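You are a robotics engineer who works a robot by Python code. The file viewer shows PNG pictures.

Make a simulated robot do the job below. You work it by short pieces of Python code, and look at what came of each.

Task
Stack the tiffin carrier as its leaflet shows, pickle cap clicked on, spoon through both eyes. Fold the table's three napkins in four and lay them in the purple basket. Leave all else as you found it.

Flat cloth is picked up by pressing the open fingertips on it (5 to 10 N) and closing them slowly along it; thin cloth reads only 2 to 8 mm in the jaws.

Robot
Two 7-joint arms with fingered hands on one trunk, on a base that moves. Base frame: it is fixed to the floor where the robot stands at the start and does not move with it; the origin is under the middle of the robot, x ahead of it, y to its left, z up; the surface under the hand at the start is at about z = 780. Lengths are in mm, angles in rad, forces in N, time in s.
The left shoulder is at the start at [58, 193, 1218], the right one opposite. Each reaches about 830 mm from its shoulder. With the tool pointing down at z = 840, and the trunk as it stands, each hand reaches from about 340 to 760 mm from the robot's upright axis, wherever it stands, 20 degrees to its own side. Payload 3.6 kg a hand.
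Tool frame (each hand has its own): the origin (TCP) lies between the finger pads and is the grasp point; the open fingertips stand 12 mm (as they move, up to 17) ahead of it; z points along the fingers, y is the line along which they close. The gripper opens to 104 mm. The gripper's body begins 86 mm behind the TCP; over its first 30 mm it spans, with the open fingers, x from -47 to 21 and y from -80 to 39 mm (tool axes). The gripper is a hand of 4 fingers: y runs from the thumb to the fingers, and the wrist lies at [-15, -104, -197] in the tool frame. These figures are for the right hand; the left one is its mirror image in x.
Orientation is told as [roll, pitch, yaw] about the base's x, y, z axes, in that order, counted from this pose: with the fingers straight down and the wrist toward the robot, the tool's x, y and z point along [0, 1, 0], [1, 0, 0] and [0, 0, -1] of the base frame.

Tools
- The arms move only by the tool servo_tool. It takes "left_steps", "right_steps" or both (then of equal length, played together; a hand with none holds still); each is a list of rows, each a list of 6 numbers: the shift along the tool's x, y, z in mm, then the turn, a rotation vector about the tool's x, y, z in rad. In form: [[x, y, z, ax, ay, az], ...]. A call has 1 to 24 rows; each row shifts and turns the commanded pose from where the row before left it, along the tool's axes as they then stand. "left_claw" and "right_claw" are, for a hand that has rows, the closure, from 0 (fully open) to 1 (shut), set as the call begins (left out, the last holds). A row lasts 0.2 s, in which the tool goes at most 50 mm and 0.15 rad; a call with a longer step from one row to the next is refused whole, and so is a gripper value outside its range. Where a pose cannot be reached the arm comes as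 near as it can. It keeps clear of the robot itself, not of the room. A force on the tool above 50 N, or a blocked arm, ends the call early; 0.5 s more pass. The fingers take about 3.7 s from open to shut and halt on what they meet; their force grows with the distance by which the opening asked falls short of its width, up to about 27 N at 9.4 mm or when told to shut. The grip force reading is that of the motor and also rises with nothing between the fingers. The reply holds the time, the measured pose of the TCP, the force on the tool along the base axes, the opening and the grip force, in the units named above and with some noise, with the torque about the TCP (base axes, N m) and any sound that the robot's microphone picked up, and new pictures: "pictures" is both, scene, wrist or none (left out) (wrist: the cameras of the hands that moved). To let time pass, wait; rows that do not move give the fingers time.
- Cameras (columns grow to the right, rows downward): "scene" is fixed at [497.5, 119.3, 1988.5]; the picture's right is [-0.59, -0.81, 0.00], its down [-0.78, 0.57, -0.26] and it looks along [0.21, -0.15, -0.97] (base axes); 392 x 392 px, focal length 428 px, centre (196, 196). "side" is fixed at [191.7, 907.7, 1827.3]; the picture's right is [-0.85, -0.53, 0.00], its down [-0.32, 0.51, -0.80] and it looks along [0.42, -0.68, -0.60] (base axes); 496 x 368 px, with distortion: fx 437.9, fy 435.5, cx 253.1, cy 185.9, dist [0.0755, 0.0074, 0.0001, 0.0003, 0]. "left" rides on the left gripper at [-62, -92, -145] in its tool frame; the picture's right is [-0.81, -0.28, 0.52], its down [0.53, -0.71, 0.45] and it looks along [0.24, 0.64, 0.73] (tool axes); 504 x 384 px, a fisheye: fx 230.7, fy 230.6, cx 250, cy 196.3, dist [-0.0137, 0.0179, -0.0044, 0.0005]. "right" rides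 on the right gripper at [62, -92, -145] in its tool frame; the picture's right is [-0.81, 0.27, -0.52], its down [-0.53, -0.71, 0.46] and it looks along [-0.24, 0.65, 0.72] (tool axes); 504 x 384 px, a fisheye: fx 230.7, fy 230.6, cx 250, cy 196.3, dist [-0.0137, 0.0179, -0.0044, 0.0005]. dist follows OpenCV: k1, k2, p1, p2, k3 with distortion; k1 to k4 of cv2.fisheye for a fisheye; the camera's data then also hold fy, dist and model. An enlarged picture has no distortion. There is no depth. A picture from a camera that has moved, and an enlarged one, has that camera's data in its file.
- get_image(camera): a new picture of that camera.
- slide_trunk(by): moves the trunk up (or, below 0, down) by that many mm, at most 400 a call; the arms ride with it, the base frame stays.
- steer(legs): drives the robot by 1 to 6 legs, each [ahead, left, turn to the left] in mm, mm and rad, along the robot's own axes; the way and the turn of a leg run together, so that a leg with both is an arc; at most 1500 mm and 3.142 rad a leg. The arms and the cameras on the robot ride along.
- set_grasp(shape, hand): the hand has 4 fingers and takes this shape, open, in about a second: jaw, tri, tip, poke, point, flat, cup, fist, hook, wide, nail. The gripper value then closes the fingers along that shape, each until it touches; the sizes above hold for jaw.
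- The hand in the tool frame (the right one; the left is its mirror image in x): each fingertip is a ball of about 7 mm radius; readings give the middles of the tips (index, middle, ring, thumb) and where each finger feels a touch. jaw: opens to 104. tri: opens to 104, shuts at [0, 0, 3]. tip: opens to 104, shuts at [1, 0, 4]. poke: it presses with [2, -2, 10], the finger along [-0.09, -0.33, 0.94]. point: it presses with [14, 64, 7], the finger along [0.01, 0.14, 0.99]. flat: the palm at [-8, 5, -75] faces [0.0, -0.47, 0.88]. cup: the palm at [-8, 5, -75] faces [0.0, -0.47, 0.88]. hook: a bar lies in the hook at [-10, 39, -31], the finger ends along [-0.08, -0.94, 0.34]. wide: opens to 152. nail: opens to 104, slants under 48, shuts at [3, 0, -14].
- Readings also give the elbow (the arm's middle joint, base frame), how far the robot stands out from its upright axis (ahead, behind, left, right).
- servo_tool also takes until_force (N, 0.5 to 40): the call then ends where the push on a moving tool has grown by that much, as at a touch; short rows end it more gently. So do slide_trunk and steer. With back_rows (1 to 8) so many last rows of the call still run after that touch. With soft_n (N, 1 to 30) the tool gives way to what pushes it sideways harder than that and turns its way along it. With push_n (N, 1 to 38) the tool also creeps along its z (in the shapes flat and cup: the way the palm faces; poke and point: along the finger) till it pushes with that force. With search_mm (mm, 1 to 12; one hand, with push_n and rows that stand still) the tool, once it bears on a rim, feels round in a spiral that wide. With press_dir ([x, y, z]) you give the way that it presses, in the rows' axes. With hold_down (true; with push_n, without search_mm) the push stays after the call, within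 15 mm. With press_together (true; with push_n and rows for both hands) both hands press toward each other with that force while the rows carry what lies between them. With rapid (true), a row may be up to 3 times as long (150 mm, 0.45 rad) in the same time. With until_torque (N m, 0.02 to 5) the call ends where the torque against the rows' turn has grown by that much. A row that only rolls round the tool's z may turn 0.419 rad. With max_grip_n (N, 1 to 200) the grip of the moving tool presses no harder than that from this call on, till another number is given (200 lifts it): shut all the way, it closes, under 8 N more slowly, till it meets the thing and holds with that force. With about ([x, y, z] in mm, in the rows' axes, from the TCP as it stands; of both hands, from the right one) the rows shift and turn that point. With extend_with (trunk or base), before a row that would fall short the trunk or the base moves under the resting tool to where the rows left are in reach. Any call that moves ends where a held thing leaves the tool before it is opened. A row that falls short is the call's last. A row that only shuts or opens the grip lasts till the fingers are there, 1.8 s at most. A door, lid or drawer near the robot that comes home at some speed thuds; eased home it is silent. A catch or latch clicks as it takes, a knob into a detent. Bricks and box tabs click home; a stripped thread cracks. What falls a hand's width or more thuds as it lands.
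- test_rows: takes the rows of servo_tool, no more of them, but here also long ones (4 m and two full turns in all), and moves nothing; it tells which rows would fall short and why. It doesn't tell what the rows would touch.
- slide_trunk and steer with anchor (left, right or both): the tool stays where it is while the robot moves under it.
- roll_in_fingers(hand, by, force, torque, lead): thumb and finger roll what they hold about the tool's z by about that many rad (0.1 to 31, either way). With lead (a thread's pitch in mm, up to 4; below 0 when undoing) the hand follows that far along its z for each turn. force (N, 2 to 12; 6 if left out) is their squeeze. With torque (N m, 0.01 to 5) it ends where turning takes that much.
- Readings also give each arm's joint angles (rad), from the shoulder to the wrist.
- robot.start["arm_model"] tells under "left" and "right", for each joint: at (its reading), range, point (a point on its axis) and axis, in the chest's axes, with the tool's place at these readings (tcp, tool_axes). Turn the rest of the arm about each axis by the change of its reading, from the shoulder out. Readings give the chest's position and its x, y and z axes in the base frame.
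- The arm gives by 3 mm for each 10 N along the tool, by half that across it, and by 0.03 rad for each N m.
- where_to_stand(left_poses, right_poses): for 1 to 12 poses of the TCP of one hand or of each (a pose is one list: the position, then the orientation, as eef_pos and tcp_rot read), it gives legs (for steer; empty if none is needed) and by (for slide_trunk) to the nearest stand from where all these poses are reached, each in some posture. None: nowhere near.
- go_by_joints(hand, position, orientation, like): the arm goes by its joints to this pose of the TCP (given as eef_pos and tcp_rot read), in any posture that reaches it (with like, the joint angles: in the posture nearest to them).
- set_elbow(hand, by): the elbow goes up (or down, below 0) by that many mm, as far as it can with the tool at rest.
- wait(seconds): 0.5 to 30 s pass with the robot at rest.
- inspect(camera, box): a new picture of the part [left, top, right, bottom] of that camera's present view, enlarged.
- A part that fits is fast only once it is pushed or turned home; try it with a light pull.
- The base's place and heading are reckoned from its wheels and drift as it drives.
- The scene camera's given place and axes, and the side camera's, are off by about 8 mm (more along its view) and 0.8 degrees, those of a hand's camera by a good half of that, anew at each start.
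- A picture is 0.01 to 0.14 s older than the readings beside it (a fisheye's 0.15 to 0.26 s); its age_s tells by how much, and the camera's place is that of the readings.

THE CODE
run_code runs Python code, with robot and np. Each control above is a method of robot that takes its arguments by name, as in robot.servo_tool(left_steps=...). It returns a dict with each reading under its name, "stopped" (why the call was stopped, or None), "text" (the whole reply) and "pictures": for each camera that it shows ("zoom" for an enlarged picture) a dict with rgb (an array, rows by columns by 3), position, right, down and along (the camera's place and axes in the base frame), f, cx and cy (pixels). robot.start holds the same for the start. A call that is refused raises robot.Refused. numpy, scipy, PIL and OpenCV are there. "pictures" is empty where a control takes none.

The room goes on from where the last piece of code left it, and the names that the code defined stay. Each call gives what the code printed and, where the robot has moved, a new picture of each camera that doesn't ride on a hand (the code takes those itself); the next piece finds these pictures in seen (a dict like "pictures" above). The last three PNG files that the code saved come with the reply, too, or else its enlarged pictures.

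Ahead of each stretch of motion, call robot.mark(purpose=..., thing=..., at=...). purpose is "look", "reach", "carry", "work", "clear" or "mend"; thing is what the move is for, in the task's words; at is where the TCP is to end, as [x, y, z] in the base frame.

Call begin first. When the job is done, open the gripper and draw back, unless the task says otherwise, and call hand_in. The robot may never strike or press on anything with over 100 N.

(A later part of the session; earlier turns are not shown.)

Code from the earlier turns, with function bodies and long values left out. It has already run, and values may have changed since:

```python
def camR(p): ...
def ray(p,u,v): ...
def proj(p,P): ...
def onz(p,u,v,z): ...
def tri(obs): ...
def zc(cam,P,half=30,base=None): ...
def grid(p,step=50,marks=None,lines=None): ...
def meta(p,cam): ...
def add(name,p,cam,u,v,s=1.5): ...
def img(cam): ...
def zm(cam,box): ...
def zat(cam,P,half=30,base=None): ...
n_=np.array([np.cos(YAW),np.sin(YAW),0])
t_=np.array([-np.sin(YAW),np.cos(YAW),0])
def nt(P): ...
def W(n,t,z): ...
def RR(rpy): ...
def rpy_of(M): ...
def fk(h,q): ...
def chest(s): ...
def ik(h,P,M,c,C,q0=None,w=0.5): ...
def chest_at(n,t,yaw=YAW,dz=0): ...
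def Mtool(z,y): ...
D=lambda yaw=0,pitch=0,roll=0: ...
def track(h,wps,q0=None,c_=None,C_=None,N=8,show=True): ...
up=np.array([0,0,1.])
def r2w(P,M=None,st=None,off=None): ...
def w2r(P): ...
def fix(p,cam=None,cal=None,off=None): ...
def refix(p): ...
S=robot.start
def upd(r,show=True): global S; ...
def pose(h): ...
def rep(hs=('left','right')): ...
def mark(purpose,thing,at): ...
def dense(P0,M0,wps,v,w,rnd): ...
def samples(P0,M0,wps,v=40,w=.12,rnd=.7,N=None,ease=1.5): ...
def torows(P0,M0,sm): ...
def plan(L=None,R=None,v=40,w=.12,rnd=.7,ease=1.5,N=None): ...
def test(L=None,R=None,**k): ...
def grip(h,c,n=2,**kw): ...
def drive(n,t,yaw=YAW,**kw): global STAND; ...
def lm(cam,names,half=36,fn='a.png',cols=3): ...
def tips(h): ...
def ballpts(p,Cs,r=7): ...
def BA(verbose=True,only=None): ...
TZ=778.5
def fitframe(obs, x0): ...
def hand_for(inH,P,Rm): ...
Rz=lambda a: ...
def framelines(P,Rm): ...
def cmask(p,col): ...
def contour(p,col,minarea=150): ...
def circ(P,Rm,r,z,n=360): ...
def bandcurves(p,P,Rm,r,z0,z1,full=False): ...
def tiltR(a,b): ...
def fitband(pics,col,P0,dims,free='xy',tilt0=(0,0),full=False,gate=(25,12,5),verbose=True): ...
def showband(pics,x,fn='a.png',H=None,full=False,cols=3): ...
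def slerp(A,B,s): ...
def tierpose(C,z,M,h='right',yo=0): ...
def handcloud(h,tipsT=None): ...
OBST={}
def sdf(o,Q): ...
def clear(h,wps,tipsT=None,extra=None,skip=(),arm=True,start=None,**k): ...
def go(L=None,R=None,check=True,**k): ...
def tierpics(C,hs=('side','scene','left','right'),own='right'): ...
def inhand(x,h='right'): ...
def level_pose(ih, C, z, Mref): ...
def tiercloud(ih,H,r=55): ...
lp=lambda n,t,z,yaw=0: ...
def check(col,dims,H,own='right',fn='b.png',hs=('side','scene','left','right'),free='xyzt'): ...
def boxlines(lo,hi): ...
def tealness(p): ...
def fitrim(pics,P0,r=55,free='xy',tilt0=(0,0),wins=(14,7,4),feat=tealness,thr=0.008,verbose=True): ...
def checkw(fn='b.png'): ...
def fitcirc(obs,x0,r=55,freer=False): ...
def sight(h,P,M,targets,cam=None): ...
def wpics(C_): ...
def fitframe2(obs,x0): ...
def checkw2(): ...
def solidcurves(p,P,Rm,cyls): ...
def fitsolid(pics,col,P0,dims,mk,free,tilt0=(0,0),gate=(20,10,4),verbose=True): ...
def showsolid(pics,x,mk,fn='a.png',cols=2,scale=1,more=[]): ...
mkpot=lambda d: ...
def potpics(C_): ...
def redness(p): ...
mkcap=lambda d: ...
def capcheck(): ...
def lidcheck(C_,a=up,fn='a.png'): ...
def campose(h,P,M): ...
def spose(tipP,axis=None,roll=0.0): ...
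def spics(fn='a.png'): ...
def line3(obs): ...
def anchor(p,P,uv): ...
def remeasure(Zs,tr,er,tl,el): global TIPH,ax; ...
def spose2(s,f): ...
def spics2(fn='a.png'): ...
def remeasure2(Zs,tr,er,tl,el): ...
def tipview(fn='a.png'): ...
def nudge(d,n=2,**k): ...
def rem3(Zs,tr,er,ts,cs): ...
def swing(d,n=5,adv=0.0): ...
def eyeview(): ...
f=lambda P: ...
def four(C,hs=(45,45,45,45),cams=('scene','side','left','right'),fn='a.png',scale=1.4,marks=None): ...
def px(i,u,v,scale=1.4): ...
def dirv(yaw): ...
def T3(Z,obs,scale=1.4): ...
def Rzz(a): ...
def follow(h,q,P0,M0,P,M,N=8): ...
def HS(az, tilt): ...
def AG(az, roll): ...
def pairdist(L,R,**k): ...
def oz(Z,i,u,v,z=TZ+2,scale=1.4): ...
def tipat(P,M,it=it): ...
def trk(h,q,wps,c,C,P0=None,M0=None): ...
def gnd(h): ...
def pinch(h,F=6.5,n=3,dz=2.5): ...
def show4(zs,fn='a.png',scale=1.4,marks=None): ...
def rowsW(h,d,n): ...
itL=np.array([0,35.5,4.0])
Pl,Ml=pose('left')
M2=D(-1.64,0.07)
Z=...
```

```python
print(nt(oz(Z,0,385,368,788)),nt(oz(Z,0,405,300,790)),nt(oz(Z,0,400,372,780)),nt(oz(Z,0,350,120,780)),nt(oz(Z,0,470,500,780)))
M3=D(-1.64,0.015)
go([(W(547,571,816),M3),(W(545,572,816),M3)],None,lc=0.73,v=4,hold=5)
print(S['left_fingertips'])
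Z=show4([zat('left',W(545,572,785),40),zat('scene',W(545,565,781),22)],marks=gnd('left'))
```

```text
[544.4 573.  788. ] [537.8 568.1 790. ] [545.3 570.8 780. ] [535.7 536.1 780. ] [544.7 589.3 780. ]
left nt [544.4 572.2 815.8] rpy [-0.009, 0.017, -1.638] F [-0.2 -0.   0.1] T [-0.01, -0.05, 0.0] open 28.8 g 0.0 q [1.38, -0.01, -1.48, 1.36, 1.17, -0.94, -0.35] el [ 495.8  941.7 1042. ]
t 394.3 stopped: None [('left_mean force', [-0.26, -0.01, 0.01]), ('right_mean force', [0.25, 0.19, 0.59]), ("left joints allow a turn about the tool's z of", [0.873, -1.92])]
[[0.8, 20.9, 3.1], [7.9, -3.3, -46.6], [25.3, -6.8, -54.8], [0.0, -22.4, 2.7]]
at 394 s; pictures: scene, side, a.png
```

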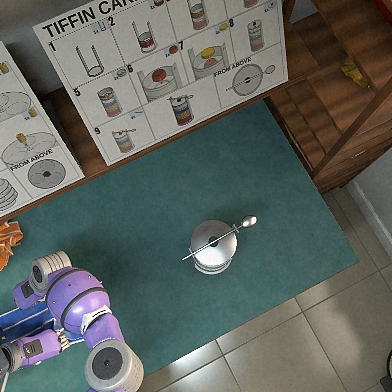

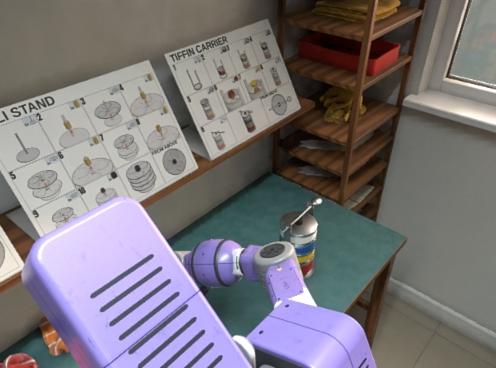

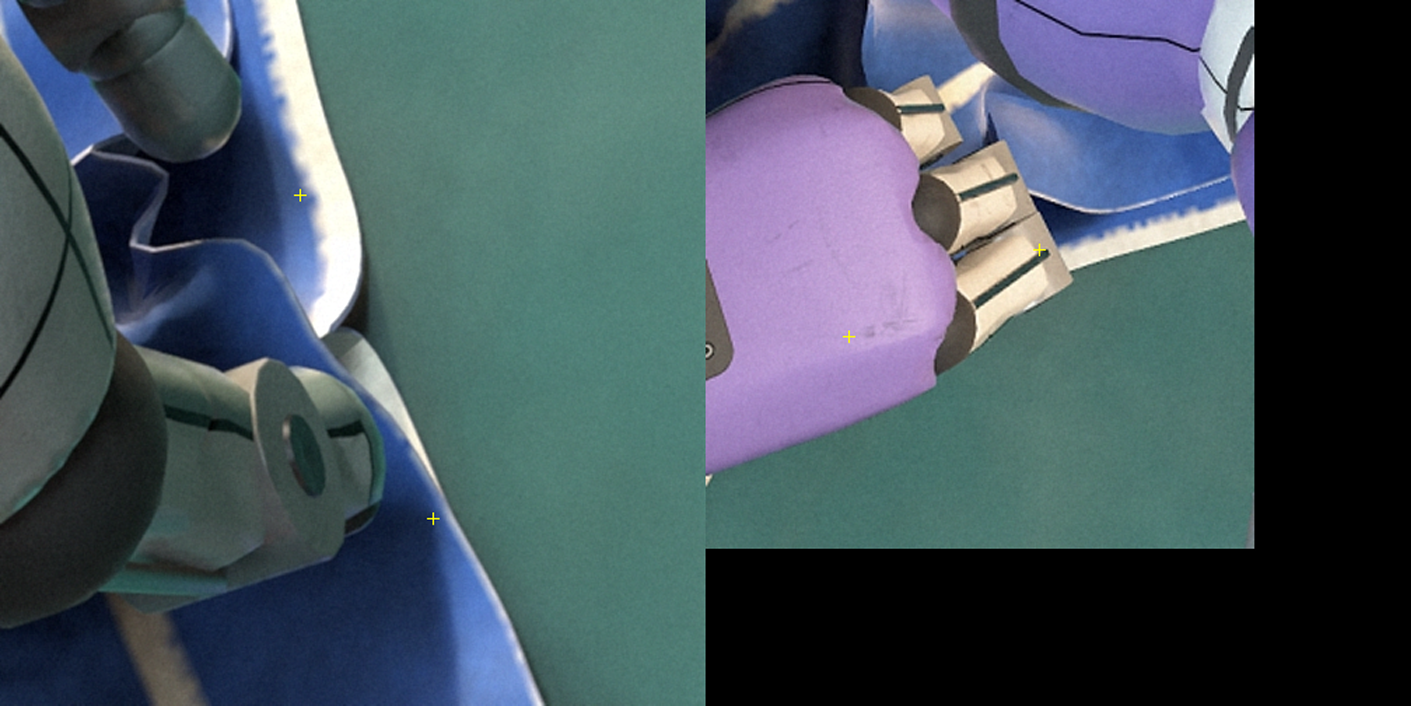

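```python
M3=D(-1.64,0.035)
mark('work','pinch the open end of the middle line',W(552.5,570,792))
go([(W(552.5,570,810),M3),(W(552.5,570,797),M3)],None,v=7,show=False,rnd=.3)
upd(robot.servo_tool(left_steps=[[0,0,1.2,0,0,0]]*2+[[0]*6]*2,push_n=6),False); rep(['left'])
upd(robot.servo_tool(left_steps=[[0]*6]*6,left_claw=1.0,push_n=6,max_grip_n=15),False); rep(['left']); print(S['left_fingertips'])
Zb=show4([zat('left',W(548,570,785),45),zat('right',W(560,540,781),80)],fn='b.png')
upd(robot.servo_tool(left_steps=rowsW('left',20*up,4)+[[0]*6]),False); rep(['left']); print(S['left_fingertips'])
Z=show4([zat('left',W(548,570,790),55),zat('right',W(560,540,781),80)])
```

```text
left nt [552.5 568.9 793.3] rpy [0.007, 0.031, -1.639] F [-0.5  0.2  6.9] T [-0.12, -0.03, 0.02] open 27.0 g 0.0 q [1.35, -0.05, -1.48, 1.25, 1.17, -0.9, -0.42] el [ 490.4  930.7 1036. ]
t 396.9 stopped: None [('left_mean force', [-0.09, 0.14, 6.78]), ('right_mean force', [0.27, 0.17, 0.62]), ("left joints allow a turn about the tool's z of", [0.698, -1.745])]
left nt [553.7 567.6 793.5] rpy [0.007, 0.03, -1.639] F [ 0.6 -2.7  7. ] T [-0.13, 0.0, 0.02] open 0.0 g 15.1 q [1.35, -0.06, -1.48, 1.25, 1.17, -0.9, -0.42] el [ 490.6  929.7 1037. ]
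t 400.0 stopped: None [('left_mean force', [0.38, -2.97, 5.84]), ('left_touch', [[-4.2, 13.2, 12.0], None, None, None]), ('right_mean force', [0.28, 0.2, 0.58]), ("left joints allow a turn about the tool's z of", [0.698, -1.745])]
[[-1.3, 12.1, 3.9], [7.8, -2.8, -58.1], [23.9, -5.7, -64.8], [-2.1, 1.4, 1.5]]
left nt [552.8 569.7 810. ] rpy [0.005, 0.038, -1.639] F [-0.3  0.1  0.1] T [-0.02, -0.05, 0.0] open 0.0 g 15.4 q [1.4, -0.04, -1.5, 1.3, 1.19, -0.92, -0.37] el [ 499.2  933.1 1048. ]
t 401.3 stopped: None [("left joints allow a turn about the tool's z of", [0.873, -1.92])]
[[-2.8, 10.6, 4.2], [7.8, -2.8, -58.1], [25.0, -4.1, -65.8], [-1.1, 1.0, 3.5]]
at 401 s; pictures: scene, side, b.png, a.png
```

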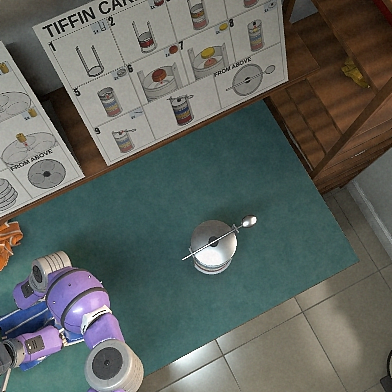

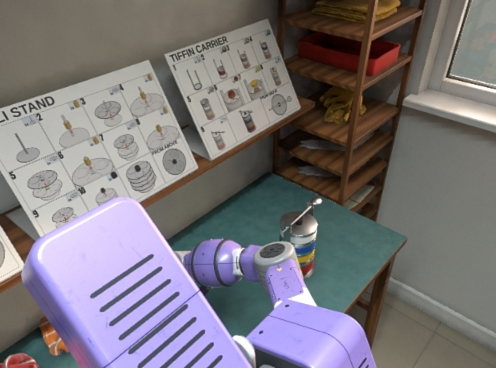

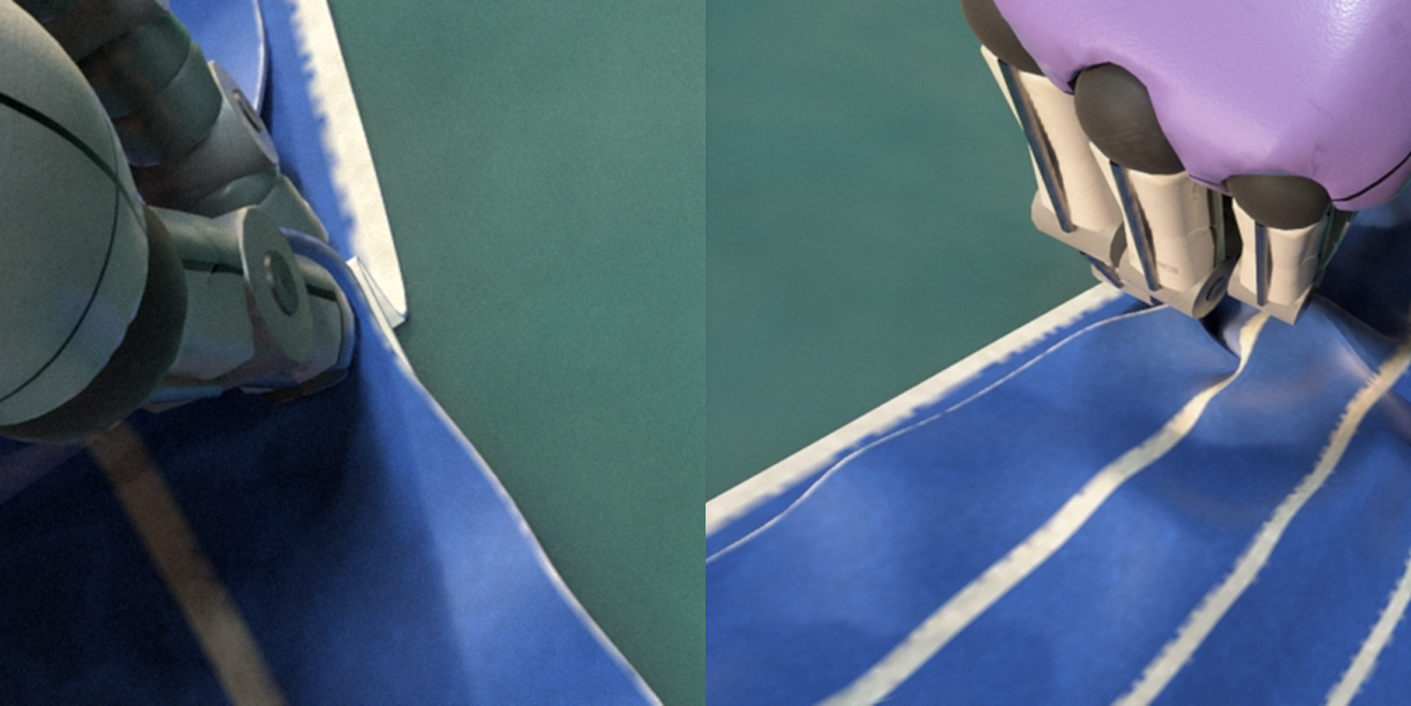

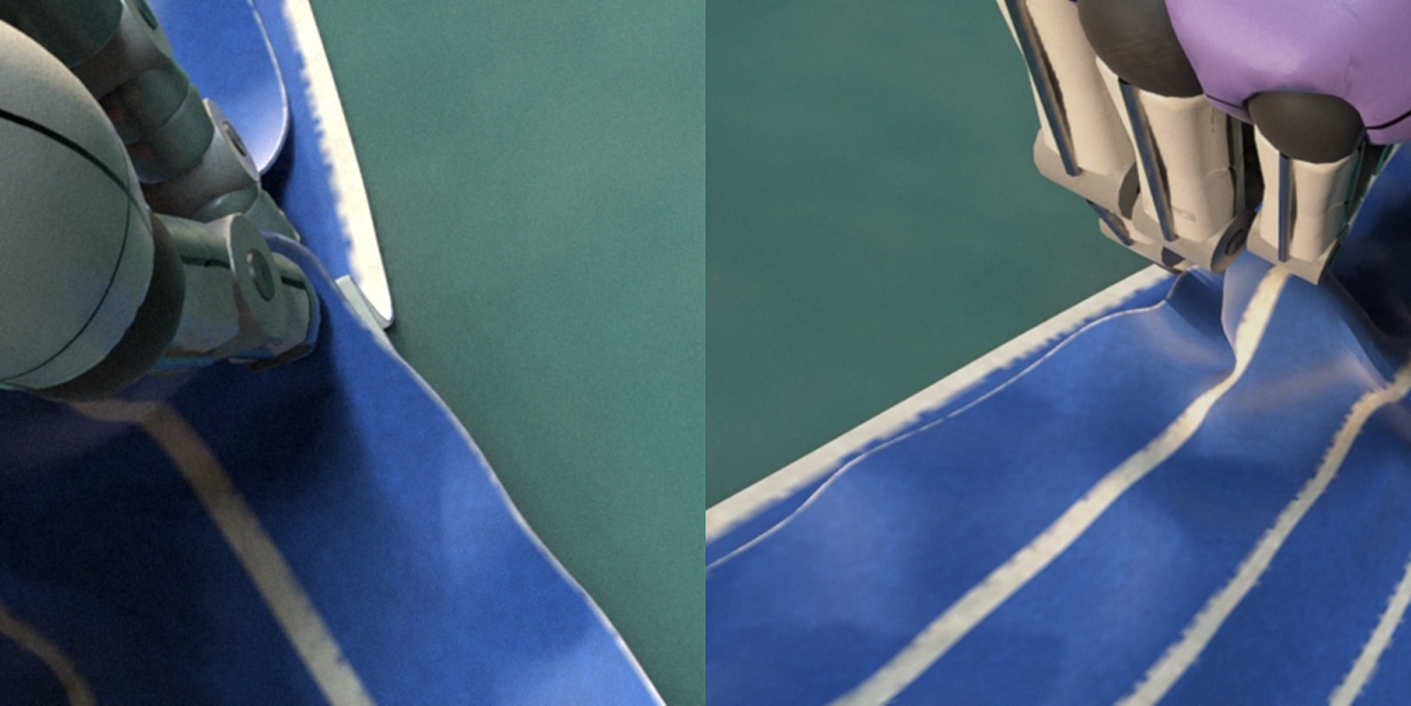

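```python
mark('mend','lay the blue napkin back flat',W(556,592,803))
Pl,Ml=pose('left'); Pr,Mr=pose('right')
go([(W(556,592,803),Ml)],[(Pr+2*t_,Mr)],v=8,show=False)
upd(robot.servo_tool(left_steps=[[0]*6],right_steps=[[0]*6],left_claw=0.78,right_claw=0.78),False); rep()
Lw=[(W(552,594,835),Ml),(W(520,700,900),D(-1.0,0.0)),(W(500,800,920),D(-0.3,-0.1))]
Rw=[(Pr+35*up,Mr),(W(680,600,860),D(1.57)),(W(680,660,850),D(1.57))]
clear('left',Lw); clear('right',Rw); test(Lw,Rw,v=30)
```

```text
left nt [555.9 591.8 803.4] rpy [0.005, 0.038, -1.639] F [-0.5 -0.2  0.3] T [0.01, -0.09, 0.03] open 24.5 g 0.0 q [1.39, 0.02, -1.5, 1.35, 1.19, -0.92, -0.38] el [ 499.   954.3 1043. ]
right nt [679.7 563.4 800.6] rpy [0.002, 0.003, 1.57] F [-0.   0.1  0.3] T [-0.04, 0.0, 0.0] open 23.0 g 0.1 q [1.52, 0.8, -1.52, 1.14, 2.09, -1.05, -1.53] el [ 439.9  388.1 1113. ]
t 403.9 stopped: None [('left_mean force', [-0.56, -0.13, 0.23]), ('right_mean force', [-0.02, 0.1, 0.38]), ("left joints allow a turn about the tool's z of", [0.873, -1.92]), ("right joints allow a turn about the tool's z of", [0.698, -1.571])]
left 14 rows; clearances {'table': (24, 0, 0)} max q4 2.49 ikerr 10.7
right 6 rows; clearances {'table': (19, 0, 0)} max q4 1.37 ikerr 0.0
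14 rows left hand would fall short: row 13, 14 (row 13: joint 4 at its end (1 is at the shoulder); short by 4.0 mm and 0.017 rad; the last pose is in reach with the trunk moved by 50.0 mm; with extend_with the robot looks for a place from which the rows are in reach)
left fingertips at the last pose, as now bent (base frame): [[641.0, 700.0, 918.0], [620.0, 721.0, 967.0], [624.0, 737.0, 975.0], [606.0, 718.0, 915.0]]
right fingertips at the last pose, as now bent (base frame): [[780.0, 560.0, 846.0], [784.0, 536.0, 898.0], [800.0, 530.0, 905.0], [774.0, 522.0, 847.0]]
at 404 s; pictures: scene, side
```

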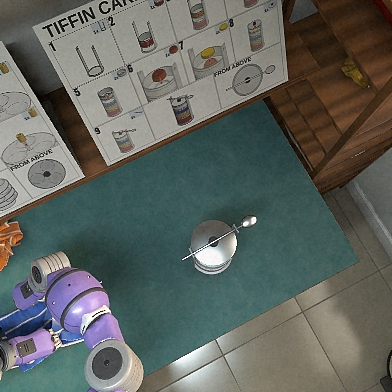

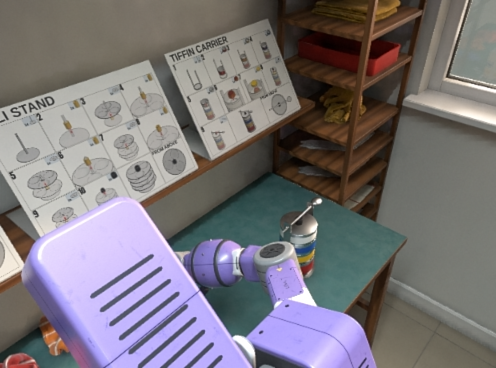

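```python
def BG(yaw,roll): return Mtool(-up*np.cos(roll)+dirv(yaw-np.pi/2)*np.sin(roll),dirv(yaw))
Lw=[(W(552,596,835),Ml),(W(530,680,875),BG(-0.9,0.15)),(W(500,760,870),BG(0.4,0.5))]
Rw=[(Pr+35*up,Mr),(W(682,590,865),D(1.57)),(W(684,655,845),D(1.57))]
clear('left',Lw); clear('right',Rw)
mark('reach','closed corner of the blue napkin',W(684,675,793))
go(Lw,Rw,v=35,w=.14,rc=0.64,lc=0.3)
Z=show4([zat('left',W(620,660,781),110),zat('right',W(640,660,781),110),zat('scene',W(610,560,781),70),zat('right',W(600,480,781),110)])
```

```text
left 20 rows; clearances {'table': (24, 0, 0)} max q4 2.37 ikerr 0.0
right 6 rows; clearances {'table': (19, 0, 0)} max q4 1.33 ikerr 0.0
left nt [501.  760.8 869.8] rpy [-0.499, 0.002, 0.395] F [0.1 0.4 0.1] T [-0.05, 0.02, -0.08] open 76.0 g 0.1 q [0.65, 0.42, -1.2, 2.37, -0.33, -1.67, 1.75] el [ 321.  1081.1  932. ]
right nt [684.5 655.2 845. ] rpy [0.002, 0.003, 1.57] F [ 0.1 -0.1  0.5] T [-0.03, 0.01, 0.0] open 36.2 g 0.1 q [1.62, 0.72, -1.56, 1.33, 1.99, -0.97, -1.22] el [ 464.4  407.  1129. ]
t 408.0 stopped: None [("left joints allow a turn about the tool's z of", [4.887, -0.698]), ("right joints allow a turn about the tool's z of", [0.524, -1.92])]
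at 408 s; pictures: scene, side, a.png
```

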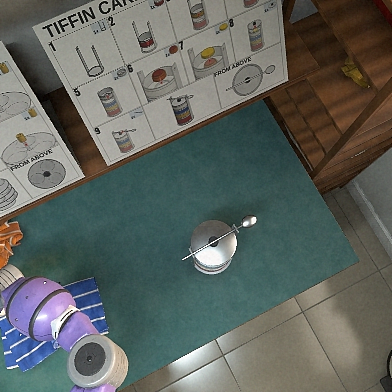

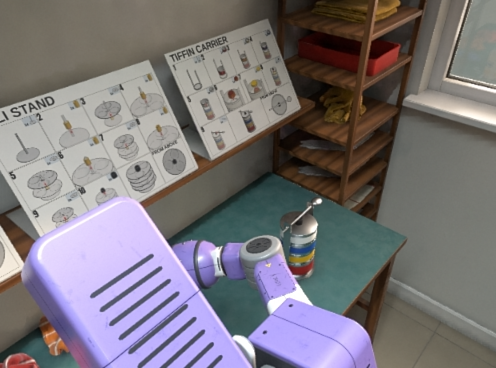

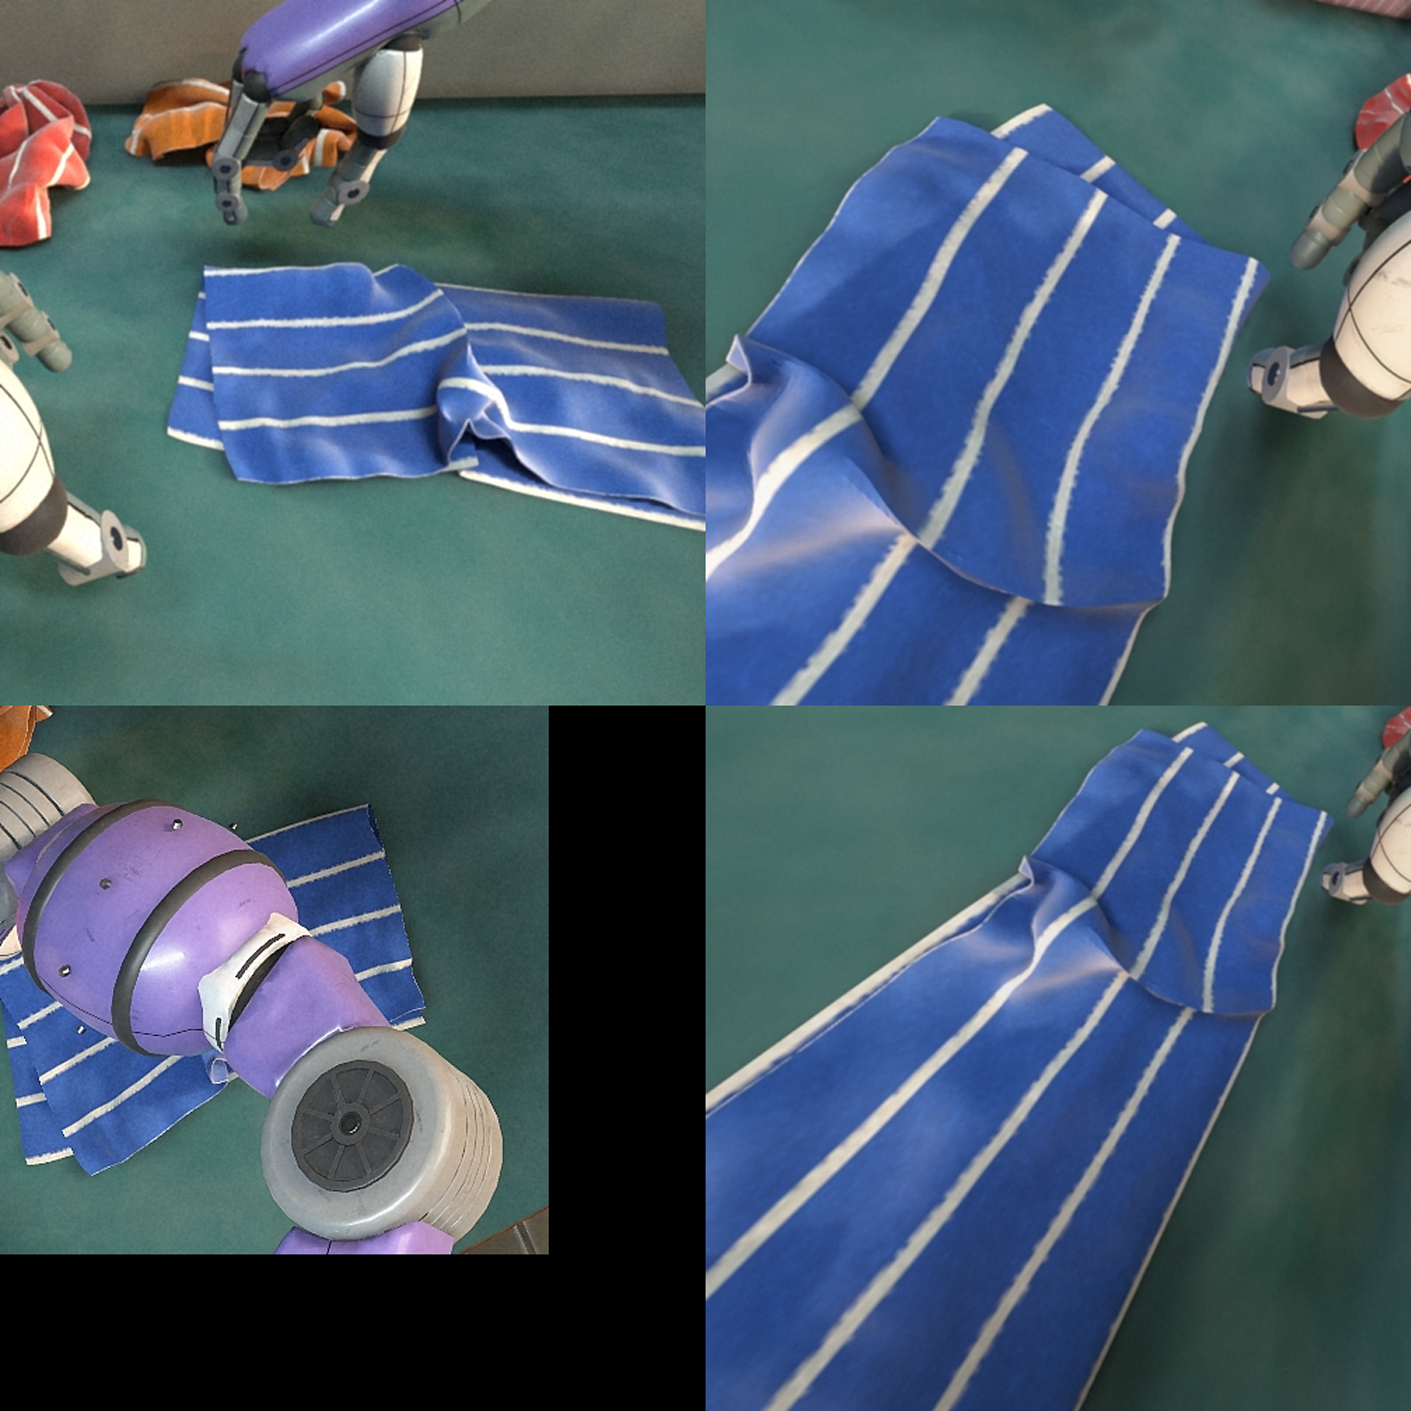

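```python
Cc=T3(Z,{0:(205,266),1:(1269,272)}); C4=T3(Z,{0:(206,272),1:(1252,260)})
for u,v in [(1247,315),(1215,385),(1185,475)]: print(nt(oz(Z,1,u,v,787)))
T3(Z,{0:(238,480),1:(937,117),2:(90,1176)}); T3(Z,{0:(167,436),1:(1044,104),2:(27,1164)})
```

```text
[688.9 694.5 794.2] [0.4, 0.4]
[678.2 694.3 797. ] [0.4, 0.4]
[688.7 672.4 787. ]
[686. 636. 787.]
[687.3 600.2 787. ]
[529.7 683.6 781.6] [1.0, 0.2, 1.0]
[556.  720.9 778.1] [1.0, 0.4, 0.9]
at 408 s; pictures: none, as the robot has not moved
```

```python
MR=D(1.57,0.025); PC=W(680,663,TZ)
go(None,[(PC+35*up,MR),(PC+18*up,MR)],v=12,show=False)
mark('work','pinch the closed corner of the blue napkin',PC+13*up)
upd(robot.servo_tool(right_steps=[[0,0,1.2,0,0,0]]*2+[[0]*6]*2,push_n=6.5),False); rep(['right'])
upd(robot.servo_tool(right_steps=[[0]*6]*6,right_claw=1.0,push_n=6.5,max_grip_n=20),False); rep(['right']); print(S['right_fingertips'])
upd(robot.servo_tool(right_steps=rowsW('right',35*up-10*n_,4)+[[0]*6]),False); rep(['right']); print(S['right_fingertips'])
Z=show4([zat('left',W(660,660,800),55),zat('right',W(640,660,790),100)])
```

```text
right nt [679.2 664.  791.5] rpy [0.002, 0.017, 1.57] F [-0.4 -0.4  6.5] T [0.02, 0.0, 0.01] open 37.8 g 0.2 q [1.52, 0.65, -1.56, 1.23, 1.95, -0.92, -1.27] el [ 465.7  425.4 1101. ]
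t 410.9 stopped: None [('left_mean force', [0.21, 0.44, -0.19]), ('right_mean force', [-0.46, 0.11, 4.64]), ('right_touch', [[3.2, 27.0, 11.6], None, None, None]), ("right joints allow a turn about the tool's z of", [0.524, -1.047])]
right nt [680.1 664.7 792.1] rpy [-0.0, 0.019, 1.57] F [0.7 2.  6.1] T [-0.02, -0.02, -0.01] open 0.0 g 19.5 q [1.52, 0.65, -1.56, 1.23, 1.95, -0.92, -1.27] el [ 465.7  425.4 1101. ]
t 414.8 stopped: None [('left_mean force', [0.25, 0.45, -0.2]), ('right_mean force', [1.07, 1.89, 6.12]), ("right joints allow a turn about the tool's z of", [0.524, -1.047])]
[[1.3, 8.3, 4.9], [-7.8, -2.3, -58.9], [-24.7, -5.0, -64.8], [0.9, -4.7, 3.7]]
right nt [669.  663.  824.5] rpy [-0.002, 0.019, 1.57] F [0.1 0.3 0.4] T [-0.08, 0.02, 0.0] open 0.0 g 20.4 q [1.57, 0.72, -1.55, 1.38, 1.91, -0.93, -1.17] el [ 458.5  406.1 1117. ]
t 416.0 stopped: None [("right joints allow a turn about the tool's z of", [0.524, -2.094])]
[[1.3, 8.3, 4.9], [-7.8, -2.3, -58.9], [-24.6, -3.6, -66.0], [-0.3, -5.2, 4.7]]
at 416 s; pictures: scene, side, a.png
```

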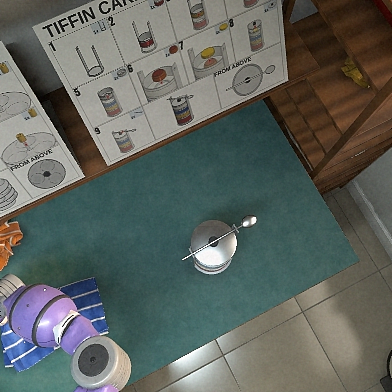

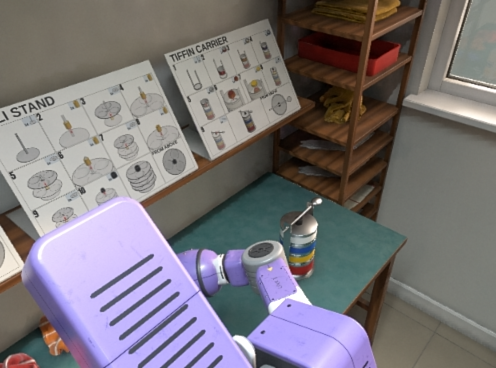

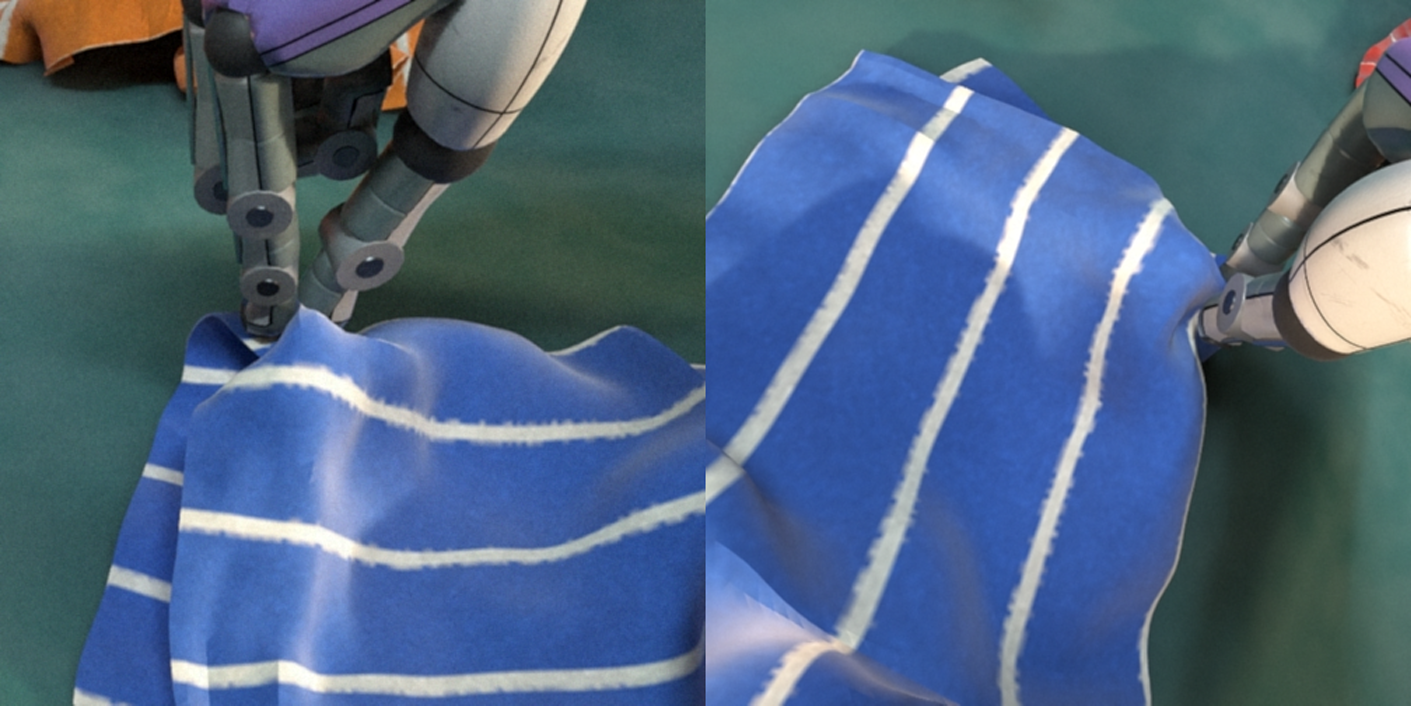

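```python
print(OBST)
rep()
```

```text
{'shelf': ('box', [795, -265, 1138], [1000, 2000, 1500]), 'wall': ('box', [992, -2000, 0], [1100, 3000, 2500]), 'rack': ('box', [632, -900, 0], [1000, -280, 2000]), 'table': ('box', [378, -261, 700], [992, 1400, 778.5]), 'upL': ('box', [571, 153, 778.5], [594, 157, 1002]), 'upR': ('box', [578, 35, 778.5], [601, 39, 1002]), 'stack': ('cyl', array([593.9,   7.3, 778.5]), 56, 778.5, 962), 'knob': ('cyl', array([593.9,   7.3, 778.5]), 13, 778.5, 980), 'spoon': ('box', [570, -22, 978], [610, 186, 992])}
left nt [500.4 760.6 870. ] rpy [-0.501, 0.0, 0.394] F [ 0.2  0.6 -0.3] T [-0.09, -0.01, -0.09] open 76.0 g 0.1 q [0.65, 0.42, -1.2, 2.38, -0.33, -1.67, 1.75] el [ 320.9 1082.1  932. ]
right nt [669.  663.  824.5] rpy [-0.002, 0.019, 1.57] F [0.1 0.3 0.4] T [-0.08, 0.02, 0.0] open 0.0 g 20.4 q [1.57, 0.72, -1.55, 1.38, 1.91, -0.93, -1.17] el [ 458.5  406.1 1117. ]
t 416.0 stopped: None [("right joints allow a turn about the tool's z of", [0.524, -2.094])]
at 416 s; pictures: none, as the robot has not moved
```

```python
Z=[img(c) for c in ('scene','side','left','right')]
show4(Z,fn='a.png')
```

```text
at 416 s; pictures: a.png
```

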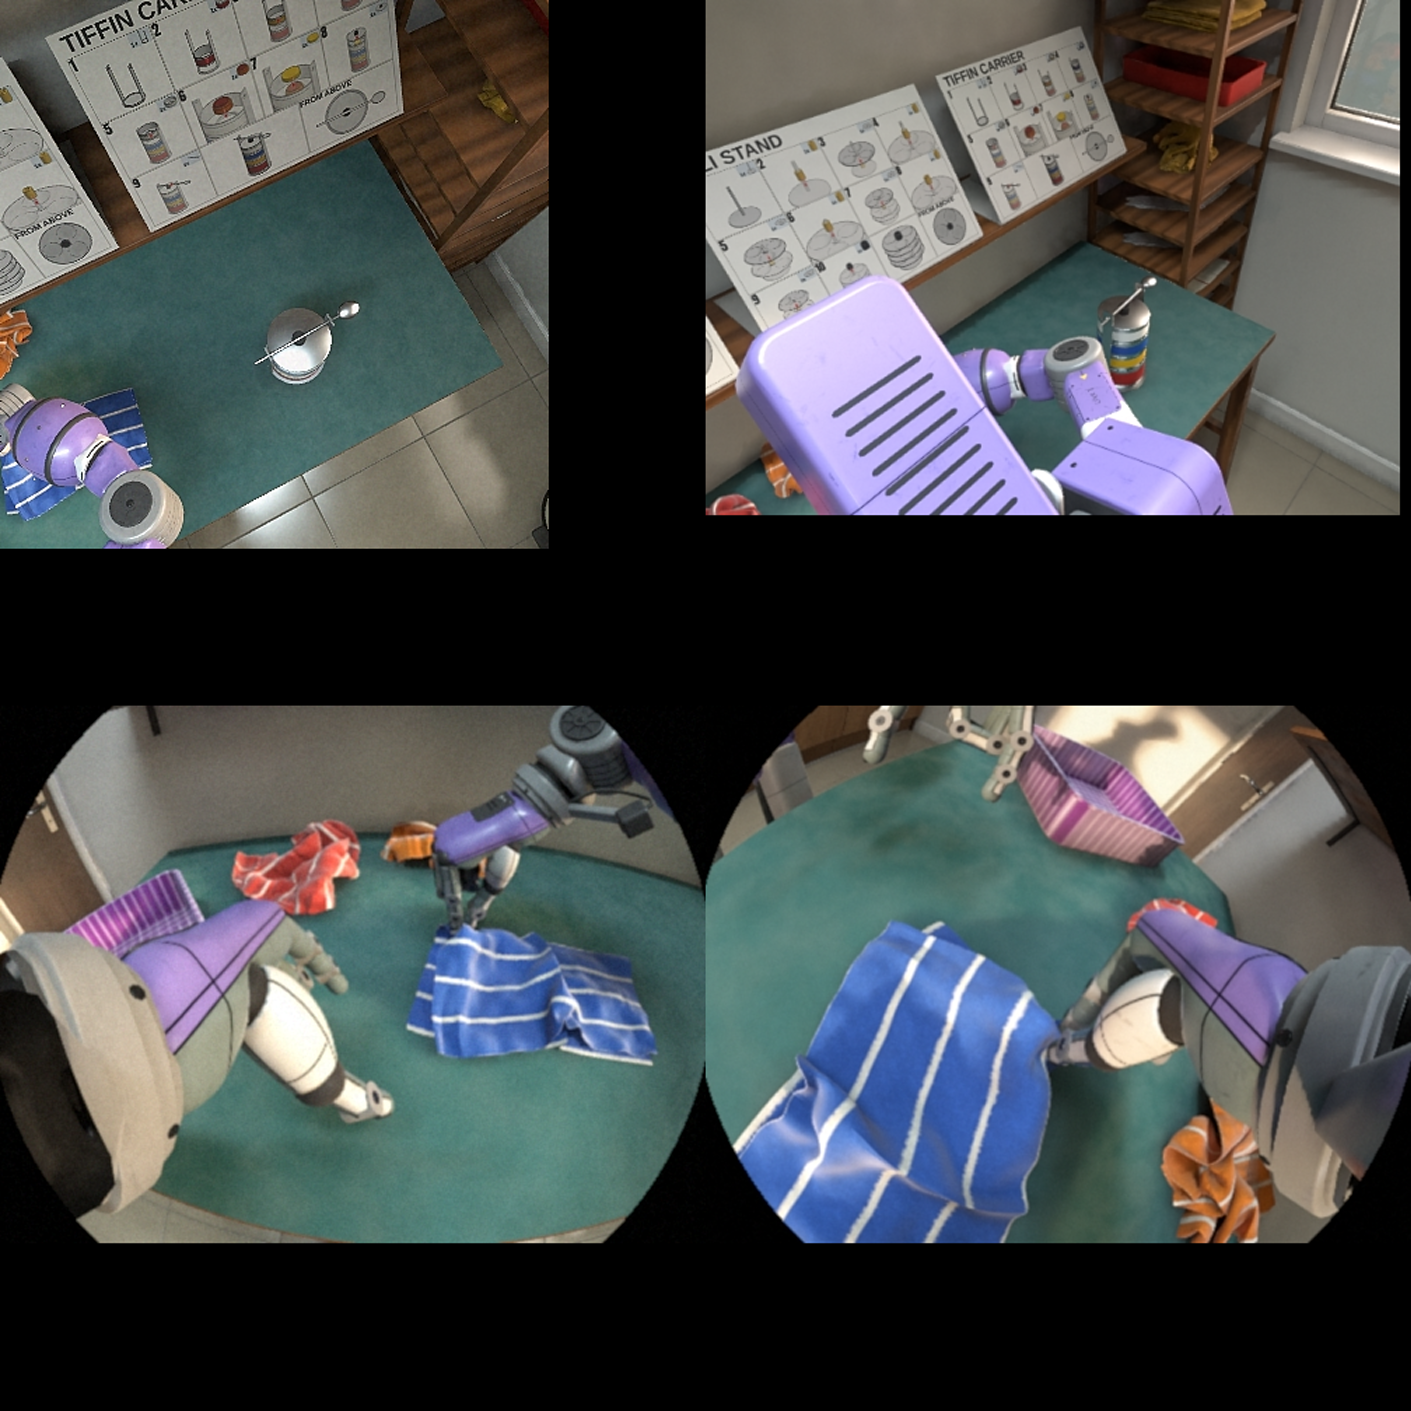

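```python
OBST['basket']=('cyl',W(600,1058,778.5),150,778.5,850)
R=[(W(655,655,880),D(1.4,0.02)),(W(615,630,965),D(1.0,0.0))]
clear('right',R,v=25); test(R=R,v=25)
mark('work','blue napkin',R[-1][0])
go(R=R,v=25,hold=2)
Z=four(W(570,660,860),hs=(60,60,90,110))
```

```text
right 8 rows; clearances {'table': (39, 0, 0)} max q4 2.07 ikerr 0.0
8 rows every row is in reach
right fingertips at the last pose, as now bent (base frame): [[713.0, 529.0, 959.0], [713.0, 516.0, 1023.0], [724.0, 503.0, 1031.0], [705.0, 519.0, 960.0]]
right nt [615.4 630.8 964.4] rpy [-0.002, 0.002, 1.003] F [-0.2  0.1  0.4] T [-0.05, 0.0, -0.01] open 0.0 g 20.0 q [1.82, 1.14, -1.57, 2.07, 1.5, -0.83, -0.11] el [ 377.3  321.  1193. ]
t 418.1 stopped: None [('left_mean force', [0.37, 0.53, -0.22]), ('right_mean force', [-0.07, 0.07, 0.37]), ("right joints allow a turn about the tool's z of", [2.618, -3.142])]
at 419 s; pictures: scene, side, a.png
```

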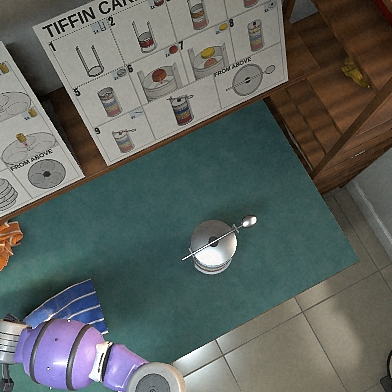

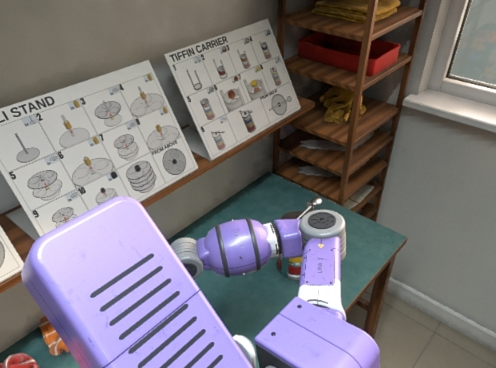

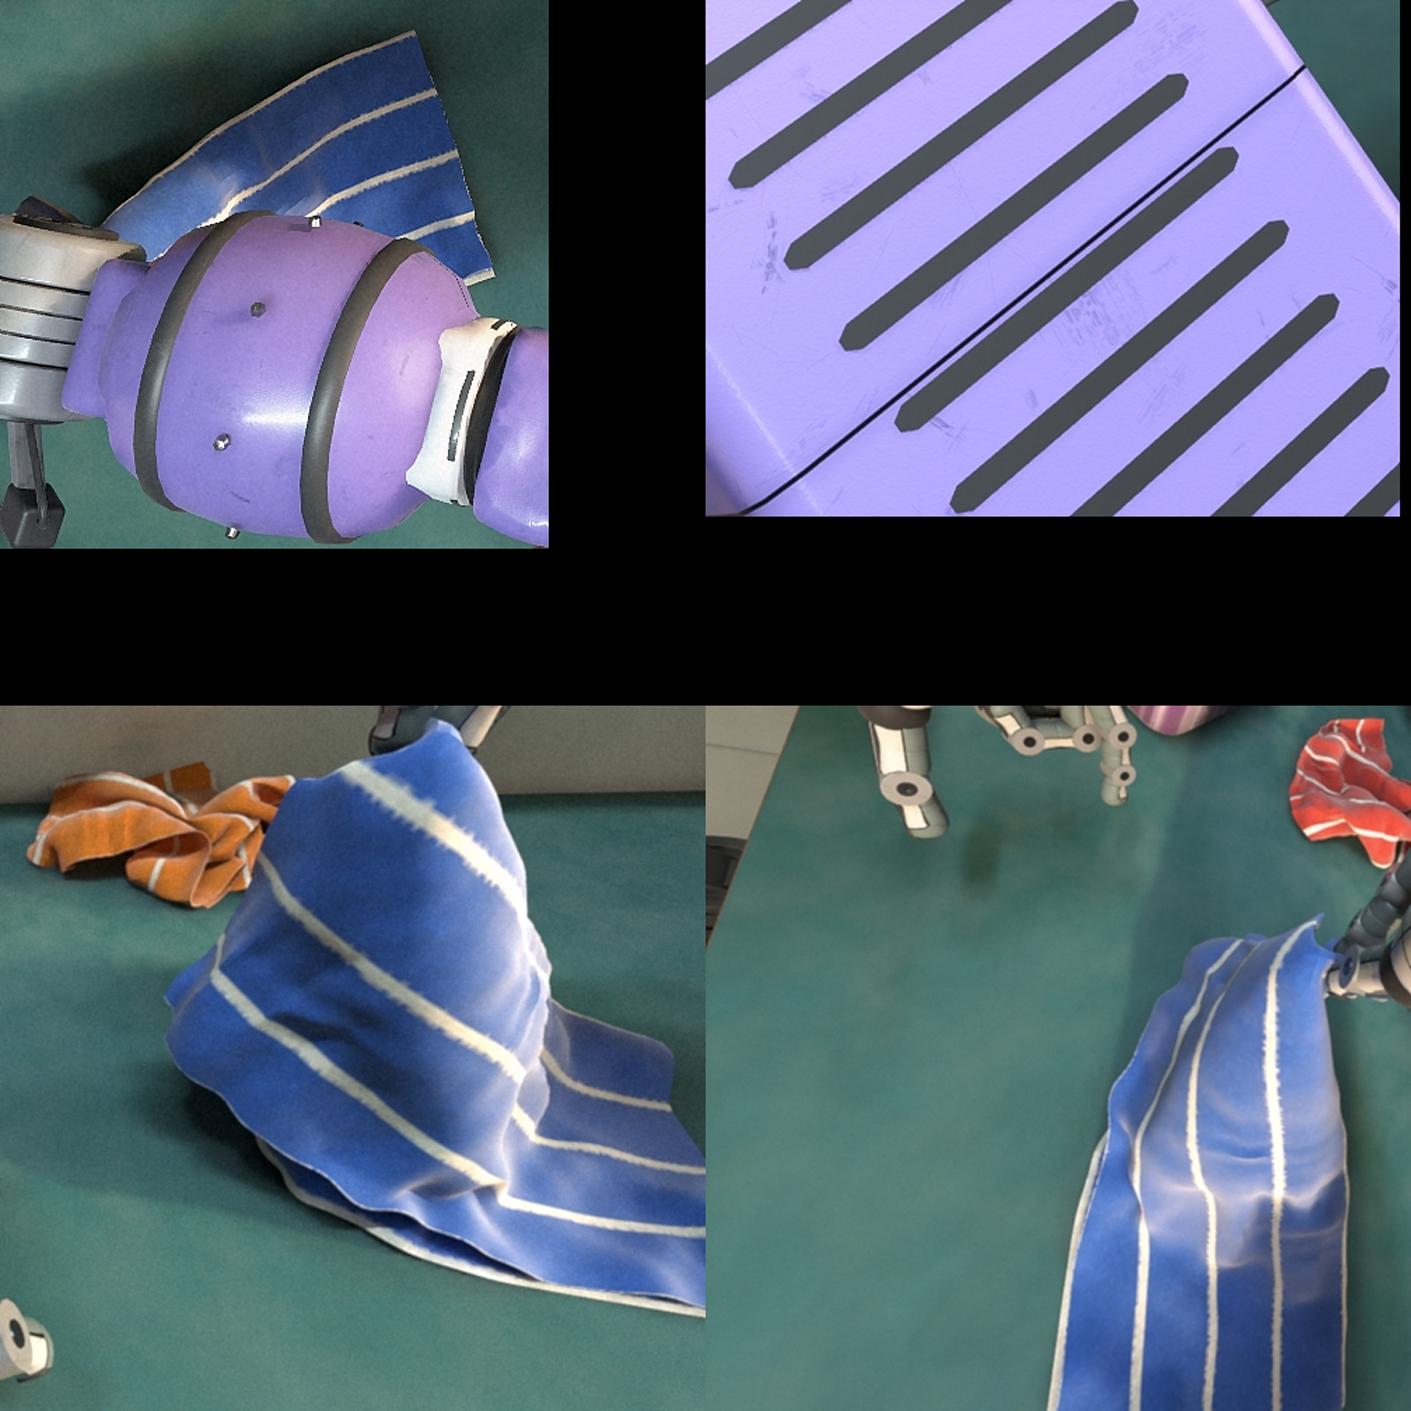

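```python
A=T3(Z,{2:(168,995),3:(1205,945)})
Z2=[zat('left',A,40),zat('right',A,40),zat('scene',A,40),zat('right',A,80)]
show4(Z2,marks=[A])
for z in Z2: print(nt(z['position']))
```

```text
[593.9 684.3 868.1] [10.8, 10.8]
[ 403.6  740.1 1036. ]
[ 502.7  587.  1113.8]
[ 474.8  192.9 1983.6]
[ 502.7  587.  1113.8]
at 420 s; pictures: a.png
```

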